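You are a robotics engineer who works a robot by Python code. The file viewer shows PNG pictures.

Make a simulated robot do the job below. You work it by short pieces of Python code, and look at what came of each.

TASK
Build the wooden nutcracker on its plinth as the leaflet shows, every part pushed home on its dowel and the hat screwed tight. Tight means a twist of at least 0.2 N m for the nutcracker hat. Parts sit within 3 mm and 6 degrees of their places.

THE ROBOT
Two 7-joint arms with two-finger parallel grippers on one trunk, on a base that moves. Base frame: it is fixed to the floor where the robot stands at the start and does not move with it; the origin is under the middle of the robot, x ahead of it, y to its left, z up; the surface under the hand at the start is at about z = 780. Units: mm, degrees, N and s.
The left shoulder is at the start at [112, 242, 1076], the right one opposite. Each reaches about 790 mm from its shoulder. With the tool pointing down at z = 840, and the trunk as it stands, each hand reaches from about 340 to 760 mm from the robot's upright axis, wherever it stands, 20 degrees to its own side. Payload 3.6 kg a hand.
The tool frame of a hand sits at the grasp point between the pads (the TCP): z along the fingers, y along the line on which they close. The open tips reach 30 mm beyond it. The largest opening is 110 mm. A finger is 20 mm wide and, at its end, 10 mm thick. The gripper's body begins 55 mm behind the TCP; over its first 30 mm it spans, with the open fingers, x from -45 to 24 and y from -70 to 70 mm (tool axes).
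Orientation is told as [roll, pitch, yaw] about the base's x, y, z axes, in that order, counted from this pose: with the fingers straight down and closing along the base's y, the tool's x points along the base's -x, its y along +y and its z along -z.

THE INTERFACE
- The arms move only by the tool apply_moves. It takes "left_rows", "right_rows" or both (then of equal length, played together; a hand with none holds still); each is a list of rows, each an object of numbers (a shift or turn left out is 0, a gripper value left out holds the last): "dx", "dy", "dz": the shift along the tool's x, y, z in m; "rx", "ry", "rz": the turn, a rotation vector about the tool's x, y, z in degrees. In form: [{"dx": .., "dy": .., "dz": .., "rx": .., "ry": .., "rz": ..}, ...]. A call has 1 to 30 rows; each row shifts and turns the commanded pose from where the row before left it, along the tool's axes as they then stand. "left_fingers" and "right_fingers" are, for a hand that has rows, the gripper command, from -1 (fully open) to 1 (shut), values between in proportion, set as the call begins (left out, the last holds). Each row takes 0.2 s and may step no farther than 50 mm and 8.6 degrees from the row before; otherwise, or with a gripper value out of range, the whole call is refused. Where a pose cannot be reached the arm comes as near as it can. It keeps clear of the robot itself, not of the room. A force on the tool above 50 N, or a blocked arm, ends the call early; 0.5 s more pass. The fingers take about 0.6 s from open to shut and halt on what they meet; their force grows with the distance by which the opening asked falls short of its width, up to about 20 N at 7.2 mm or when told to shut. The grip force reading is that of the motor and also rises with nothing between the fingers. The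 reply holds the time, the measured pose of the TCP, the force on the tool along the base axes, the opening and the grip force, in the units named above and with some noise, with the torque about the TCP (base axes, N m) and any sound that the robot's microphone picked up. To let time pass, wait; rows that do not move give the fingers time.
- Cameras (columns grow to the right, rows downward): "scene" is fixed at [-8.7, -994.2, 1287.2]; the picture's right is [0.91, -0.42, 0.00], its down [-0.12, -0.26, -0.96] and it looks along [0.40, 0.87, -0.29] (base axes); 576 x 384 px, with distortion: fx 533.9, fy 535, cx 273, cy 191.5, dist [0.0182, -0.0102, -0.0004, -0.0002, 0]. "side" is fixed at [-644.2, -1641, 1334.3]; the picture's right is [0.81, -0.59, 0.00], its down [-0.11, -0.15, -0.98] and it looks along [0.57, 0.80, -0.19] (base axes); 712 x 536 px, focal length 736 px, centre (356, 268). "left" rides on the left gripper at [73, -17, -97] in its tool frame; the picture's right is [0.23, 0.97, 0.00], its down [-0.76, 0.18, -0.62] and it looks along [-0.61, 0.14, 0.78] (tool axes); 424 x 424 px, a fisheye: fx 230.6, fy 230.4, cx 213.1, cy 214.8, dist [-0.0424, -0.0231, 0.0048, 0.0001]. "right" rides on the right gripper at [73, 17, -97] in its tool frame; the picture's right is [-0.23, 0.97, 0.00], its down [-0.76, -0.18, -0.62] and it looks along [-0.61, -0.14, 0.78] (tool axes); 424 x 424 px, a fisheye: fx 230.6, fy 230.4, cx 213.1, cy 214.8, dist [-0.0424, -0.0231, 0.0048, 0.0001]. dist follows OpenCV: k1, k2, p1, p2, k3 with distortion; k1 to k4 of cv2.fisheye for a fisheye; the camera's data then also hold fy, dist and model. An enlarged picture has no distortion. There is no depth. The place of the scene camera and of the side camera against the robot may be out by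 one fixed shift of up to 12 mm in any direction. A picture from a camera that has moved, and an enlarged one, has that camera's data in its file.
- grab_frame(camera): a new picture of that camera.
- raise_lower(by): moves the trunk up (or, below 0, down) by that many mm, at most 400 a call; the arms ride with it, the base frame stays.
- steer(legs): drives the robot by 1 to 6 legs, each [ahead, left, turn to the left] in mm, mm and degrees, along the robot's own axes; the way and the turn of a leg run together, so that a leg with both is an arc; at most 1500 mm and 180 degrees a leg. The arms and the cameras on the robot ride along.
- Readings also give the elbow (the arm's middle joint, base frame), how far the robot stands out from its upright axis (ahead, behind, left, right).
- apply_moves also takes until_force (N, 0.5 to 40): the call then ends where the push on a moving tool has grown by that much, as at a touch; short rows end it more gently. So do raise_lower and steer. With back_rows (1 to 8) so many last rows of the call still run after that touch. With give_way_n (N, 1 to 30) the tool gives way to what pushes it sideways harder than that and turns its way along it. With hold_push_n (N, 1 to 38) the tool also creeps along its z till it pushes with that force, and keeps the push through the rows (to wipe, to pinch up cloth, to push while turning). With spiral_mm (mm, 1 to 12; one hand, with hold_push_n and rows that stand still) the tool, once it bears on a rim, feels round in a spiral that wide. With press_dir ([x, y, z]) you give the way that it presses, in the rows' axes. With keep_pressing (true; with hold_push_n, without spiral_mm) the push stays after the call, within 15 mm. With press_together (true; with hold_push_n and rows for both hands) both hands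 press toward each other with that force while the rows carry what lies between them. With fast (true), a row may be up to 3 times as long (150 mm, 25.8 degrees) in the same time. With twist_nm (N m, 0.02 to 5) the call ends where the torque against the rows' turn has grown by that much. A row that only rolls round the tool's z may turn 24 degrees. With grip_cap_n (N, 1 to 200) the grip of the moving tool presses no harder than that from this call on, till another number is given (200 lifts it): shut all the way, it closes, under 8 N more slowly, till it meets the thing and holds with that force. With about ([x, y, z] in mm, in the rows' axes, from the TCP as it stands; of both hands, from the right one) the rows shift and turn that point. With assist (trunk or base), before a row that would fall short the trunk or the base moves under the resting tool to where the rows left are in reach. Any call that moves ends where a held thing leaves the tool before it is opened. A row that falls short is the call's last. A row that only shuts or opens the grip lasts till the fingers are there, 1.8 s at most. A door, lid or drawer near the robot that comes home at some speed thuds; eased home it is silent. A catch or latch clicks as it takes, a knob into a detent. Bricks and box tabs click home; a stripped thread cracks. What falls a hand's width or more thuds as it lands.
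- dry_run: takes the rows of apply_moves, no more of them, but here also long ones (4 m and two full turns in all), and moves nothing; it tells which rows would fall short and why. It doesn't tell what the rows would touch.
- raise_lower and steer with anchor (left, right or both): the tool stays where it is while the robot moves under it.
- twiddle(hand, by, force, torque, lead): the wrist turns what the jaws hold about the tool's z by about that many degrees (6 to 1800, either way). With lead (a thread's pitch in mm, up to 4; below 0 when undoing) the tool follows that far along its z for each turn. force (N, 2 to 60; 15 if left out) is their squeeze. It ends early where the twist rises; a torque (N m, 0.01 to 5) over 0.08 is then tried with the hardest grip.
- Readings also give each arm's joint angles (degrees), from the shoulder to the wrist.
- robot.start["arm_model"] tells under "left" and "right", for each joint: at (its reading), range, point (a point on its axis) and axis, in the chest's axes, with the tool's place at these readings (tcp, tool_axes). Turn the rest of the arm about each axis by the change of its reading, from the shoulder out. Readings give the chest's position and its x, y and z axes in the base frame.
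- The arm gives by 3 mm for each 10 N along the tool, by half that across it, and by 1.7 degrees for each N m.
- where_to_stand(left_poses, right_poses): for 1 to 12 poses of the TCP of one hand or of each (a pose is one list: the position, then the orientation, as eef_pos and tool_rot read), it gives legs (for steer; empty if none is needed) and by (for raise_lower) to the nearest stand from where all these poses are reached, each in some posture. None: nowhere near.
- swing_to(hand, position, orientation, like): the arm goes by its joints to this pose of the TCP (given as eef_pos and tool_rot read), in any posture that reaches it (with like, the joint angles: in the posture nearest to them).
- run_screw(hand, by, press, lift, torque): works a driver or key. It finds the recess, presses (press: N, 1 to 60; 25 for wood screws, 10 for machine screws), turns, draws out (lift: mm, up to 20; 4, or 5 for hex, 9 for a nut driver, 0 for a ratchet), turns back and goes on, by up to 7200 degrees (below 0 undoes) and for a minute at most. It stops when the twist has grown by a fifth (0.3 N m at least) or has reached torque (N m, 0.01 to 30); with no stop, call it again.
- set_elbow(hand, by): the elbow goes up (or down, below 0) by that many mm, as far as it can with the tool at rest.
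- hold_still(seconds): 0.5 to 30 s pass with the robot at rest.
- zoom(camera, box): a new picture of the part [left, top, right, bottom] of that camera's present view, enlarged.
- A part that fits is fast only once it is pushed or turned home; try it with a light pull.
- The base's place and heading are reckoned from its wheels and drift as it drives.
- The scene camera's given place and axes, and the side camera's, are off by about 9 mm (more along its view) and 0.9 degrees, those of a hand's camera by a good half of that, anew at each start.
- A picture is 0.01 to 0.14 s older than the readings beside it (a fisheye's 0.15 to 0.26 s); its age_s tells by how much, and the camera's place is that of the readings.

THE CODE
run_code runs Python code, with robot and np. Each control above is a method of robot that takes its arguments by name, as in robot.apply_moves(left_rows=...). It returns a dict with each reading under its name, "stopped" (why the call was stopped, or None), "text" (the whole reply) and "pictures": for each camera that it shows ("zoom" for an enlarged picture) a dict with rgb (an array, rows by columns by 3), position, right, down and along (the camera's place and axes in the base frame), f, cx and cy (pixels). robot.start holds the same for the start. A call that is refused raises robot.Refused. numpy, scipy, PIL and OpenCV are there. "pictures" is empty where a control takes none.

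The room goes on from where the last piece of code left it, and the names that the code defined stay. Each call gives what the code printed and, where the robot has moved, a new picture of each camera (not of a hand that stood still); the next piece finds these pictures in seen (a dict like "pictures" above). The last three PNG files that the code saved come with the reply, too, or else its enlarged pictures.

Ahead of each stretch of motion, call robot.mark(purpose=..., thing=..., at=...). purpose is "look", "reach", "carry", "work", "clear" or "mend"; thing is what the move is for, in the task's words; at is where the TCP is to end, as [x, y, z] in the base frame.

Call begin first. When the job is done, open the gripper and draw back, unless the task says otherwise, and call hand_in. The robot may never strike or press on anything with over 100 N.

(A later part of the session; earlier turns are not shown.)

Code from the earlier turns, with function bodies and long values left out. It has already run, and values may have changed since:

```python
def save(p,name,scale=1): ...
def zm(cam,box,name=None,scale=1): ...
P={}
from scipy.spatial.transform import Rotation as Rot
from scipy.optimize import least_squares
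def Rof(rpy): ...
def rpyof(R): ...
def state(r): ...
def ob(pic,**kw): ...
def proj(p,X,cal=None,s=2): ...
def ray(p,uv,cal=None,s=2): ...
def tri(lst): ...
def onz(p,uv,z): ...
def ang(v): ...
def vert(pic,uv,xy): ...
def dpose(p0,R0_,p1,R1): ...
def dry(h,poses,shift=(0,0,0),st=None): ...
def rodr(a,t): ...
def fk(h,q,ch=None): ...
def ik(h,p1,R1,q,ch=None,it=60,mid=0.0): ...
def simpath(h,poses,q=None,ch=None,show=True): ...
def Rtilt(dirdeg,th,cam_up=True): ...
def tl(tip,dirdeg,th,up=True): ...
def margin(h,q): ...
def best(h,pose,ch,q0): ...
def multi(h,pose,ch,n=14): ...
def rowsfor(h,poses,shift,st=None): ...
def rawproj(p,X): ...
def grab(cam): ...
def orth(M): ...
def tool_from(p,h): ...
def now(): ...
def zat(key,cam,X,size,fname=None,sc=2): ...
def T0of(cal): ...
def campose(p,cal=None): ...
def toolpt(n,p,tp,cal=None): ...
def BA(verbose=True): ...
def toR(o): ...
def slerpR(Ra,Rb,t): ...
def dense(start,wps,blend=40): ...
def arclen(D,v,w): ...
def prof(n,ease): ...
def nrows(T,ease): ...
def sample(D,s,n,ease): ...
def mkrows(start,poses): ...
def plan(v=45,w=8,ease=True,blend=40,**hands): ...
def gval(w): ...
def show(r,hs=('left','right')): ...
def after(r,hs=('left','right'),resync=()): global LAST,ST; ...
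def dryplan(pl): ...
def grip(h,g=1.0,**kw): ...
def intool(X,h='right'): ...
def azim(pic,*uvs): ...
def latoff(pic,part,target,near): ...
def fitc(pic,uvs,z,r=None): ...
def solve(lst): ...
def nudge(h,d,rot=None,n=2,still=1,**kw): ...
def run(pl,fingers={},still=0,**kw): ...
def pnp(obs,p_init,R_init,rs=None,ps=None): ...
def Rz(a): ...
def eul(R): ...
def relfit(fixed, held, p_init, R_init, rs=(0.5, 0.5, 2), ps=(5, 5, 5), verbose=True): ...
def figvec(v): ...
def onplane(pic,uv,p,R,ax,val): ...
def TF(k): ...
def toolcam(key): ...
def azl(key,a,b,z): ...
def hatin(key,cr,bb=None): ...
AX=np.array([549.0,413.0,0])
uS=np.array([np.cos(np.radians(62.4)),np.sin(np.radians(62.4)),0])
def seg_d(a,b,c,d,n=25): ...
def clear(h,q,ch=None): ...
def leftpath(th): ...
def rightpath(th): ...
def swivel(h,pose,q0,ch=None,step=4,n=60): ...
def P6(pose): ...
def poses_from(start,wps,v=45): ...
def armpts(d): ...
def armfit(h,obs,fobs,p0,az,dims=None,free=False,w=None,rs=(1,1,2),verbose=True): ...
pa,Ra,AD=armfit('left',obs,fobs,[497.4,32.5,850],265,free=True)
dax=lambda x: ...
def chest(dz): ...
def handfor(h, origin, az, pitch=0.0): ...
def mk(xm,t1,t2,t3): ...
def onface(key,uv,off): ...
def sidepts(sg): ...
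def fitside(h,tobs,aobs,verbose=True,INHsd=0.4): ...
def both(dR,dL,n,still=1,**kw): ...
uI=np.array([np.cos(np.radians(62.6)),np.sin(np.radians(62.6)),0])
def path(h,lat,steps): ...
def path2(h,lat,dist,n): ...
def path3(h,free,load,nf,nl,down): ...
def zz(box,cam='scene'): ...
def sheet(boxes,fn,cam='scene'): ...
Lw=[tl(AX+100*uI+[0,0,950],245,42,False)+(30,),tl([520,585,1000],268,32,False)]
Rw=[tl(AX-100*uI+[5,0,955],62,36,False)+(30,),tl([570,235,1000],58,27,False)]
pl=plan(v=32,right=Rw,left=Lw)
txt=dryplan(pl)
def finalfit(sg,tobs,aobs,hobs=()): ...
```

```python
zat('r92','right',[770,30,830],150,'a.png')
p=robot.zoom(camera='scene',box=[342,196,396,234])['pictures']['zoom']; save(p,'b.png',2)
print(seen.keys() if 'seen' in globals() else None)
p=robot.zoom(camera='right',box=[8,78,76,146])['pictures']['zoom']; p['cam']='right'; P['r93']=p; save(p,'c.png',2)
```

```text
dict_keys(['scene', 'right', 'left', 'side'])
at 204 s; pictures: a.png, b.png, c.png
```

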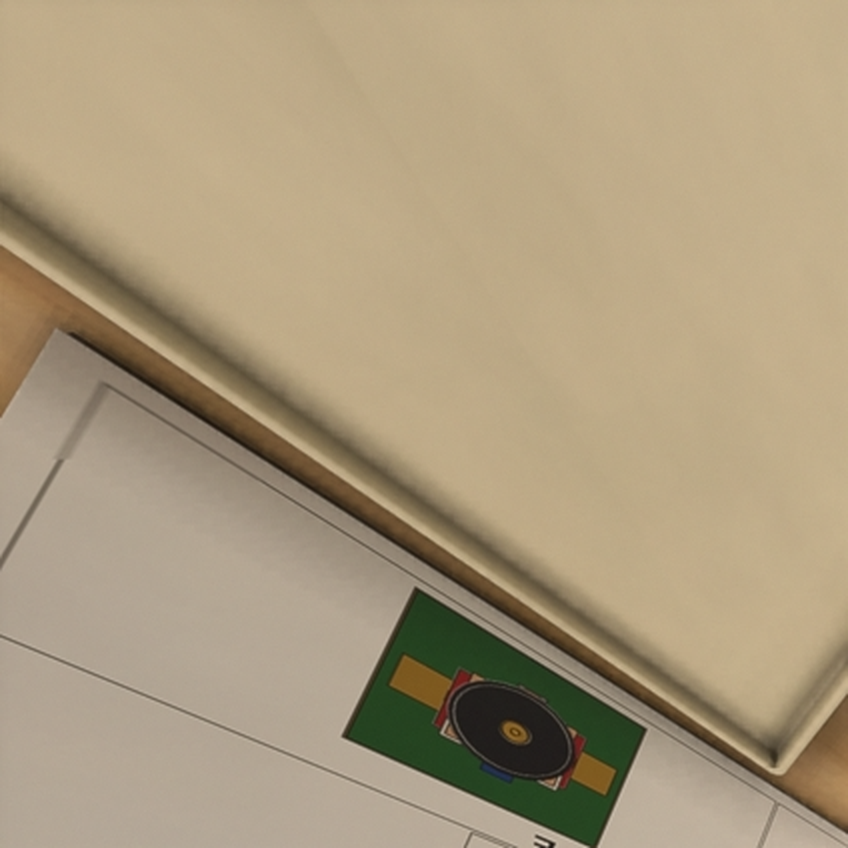

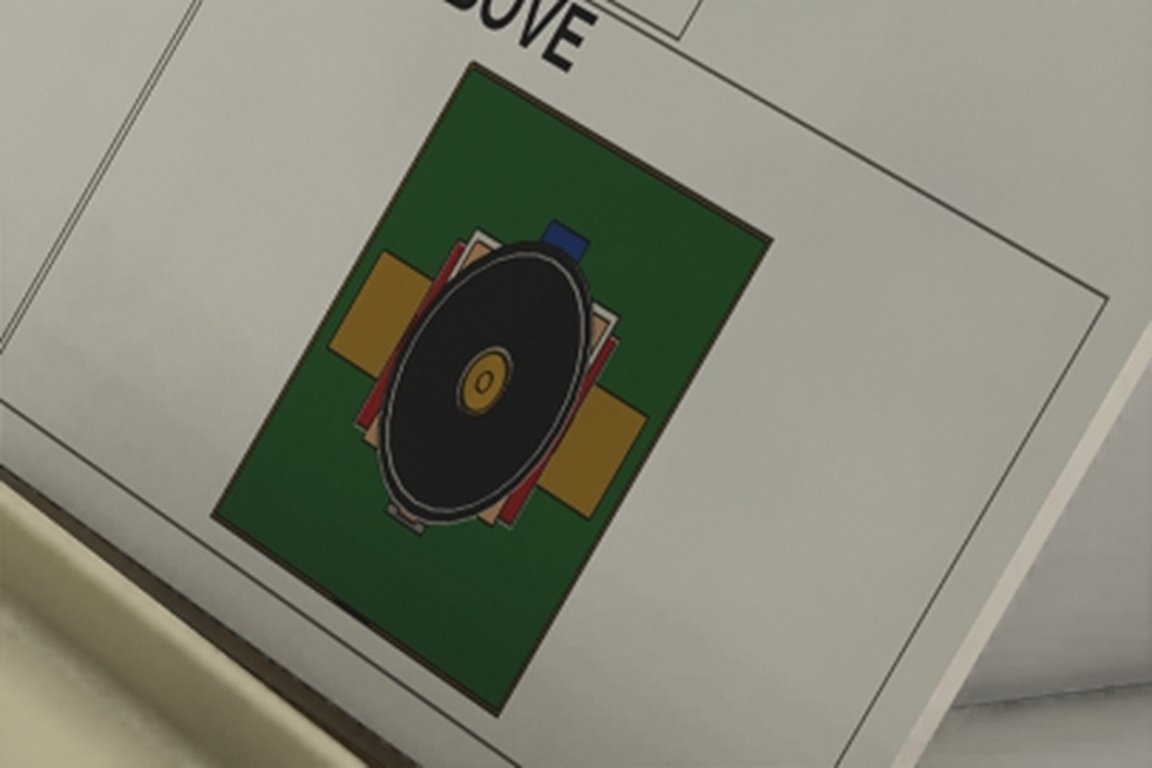

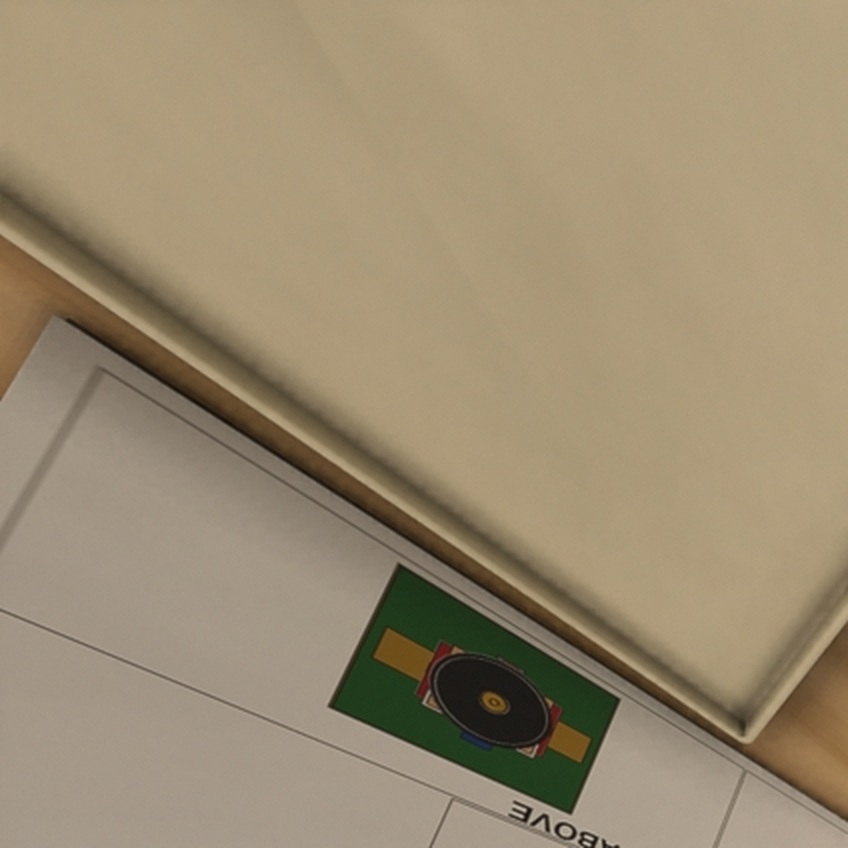

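```python
import cv2
a,b=50.3,56.6  # half sizes of the gold trim
Hm=cv2.getPerspectiveTransform(np.float32([(473,61),(773,240),(497,717),(211,515)]),np.float32([(-a,-b),(-a,b),(a,b),(a,-b)]))
for nm,uv in (('knob',(484,382)),('lever',(555,220)),('lever',(589,241)),('beard',(387,512)),('beard',(419,534)),('epL',(385,250)),('epL',(328,347)),('epR',(649,416)),('epR',(590,520)),('torso',(459,241)),('torso',(355,426)),('torso',(619,340)),('torso',(511,529))):
    print(nm,np.round(cv2.perspectiveTransform(np.float32([[uv]]),Hm)[0,0],1))
c=(onface('s91',(448,226),30)[0]+onface('s91',(696,229),30)[0])/2
print('built: beard front',onface('s91',(393,320),7)[0]-c,'lever back',onface('s91',(780,292),7)[0]-c,'lever bottom back',onface('s91',(772,660),7)[0]-c)
print('epaulette outer edges built at',30+1.7+AD[4],30+2.2+AD[4])
```

```text
knob [ 0.2 -0. ]
lever [-32.6  -6.4]
lever [-32.6   6.5]
beard [30.7 -6.2]
beard [30.7  6.4]
epL [-10.6 -50.4]
epL [ 10.9 -50.7]
epR [-11.   50.7]
epR [10.8 51. ]
torso [-19.6 -30.4]
torso [ 20.6 -29.5]
torso [-19.9  30.6]
torso [20.3 31. ]
built: beard front 31.965000000000003 lever back -31.765 lever bottom back -30.725
epaulette outer edges built at 50.163913686657594 50.6639136866576
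at 204 s; pictures: none, as the robot has not moved
```

Request:
hand_in()

```text
Handed in.
```

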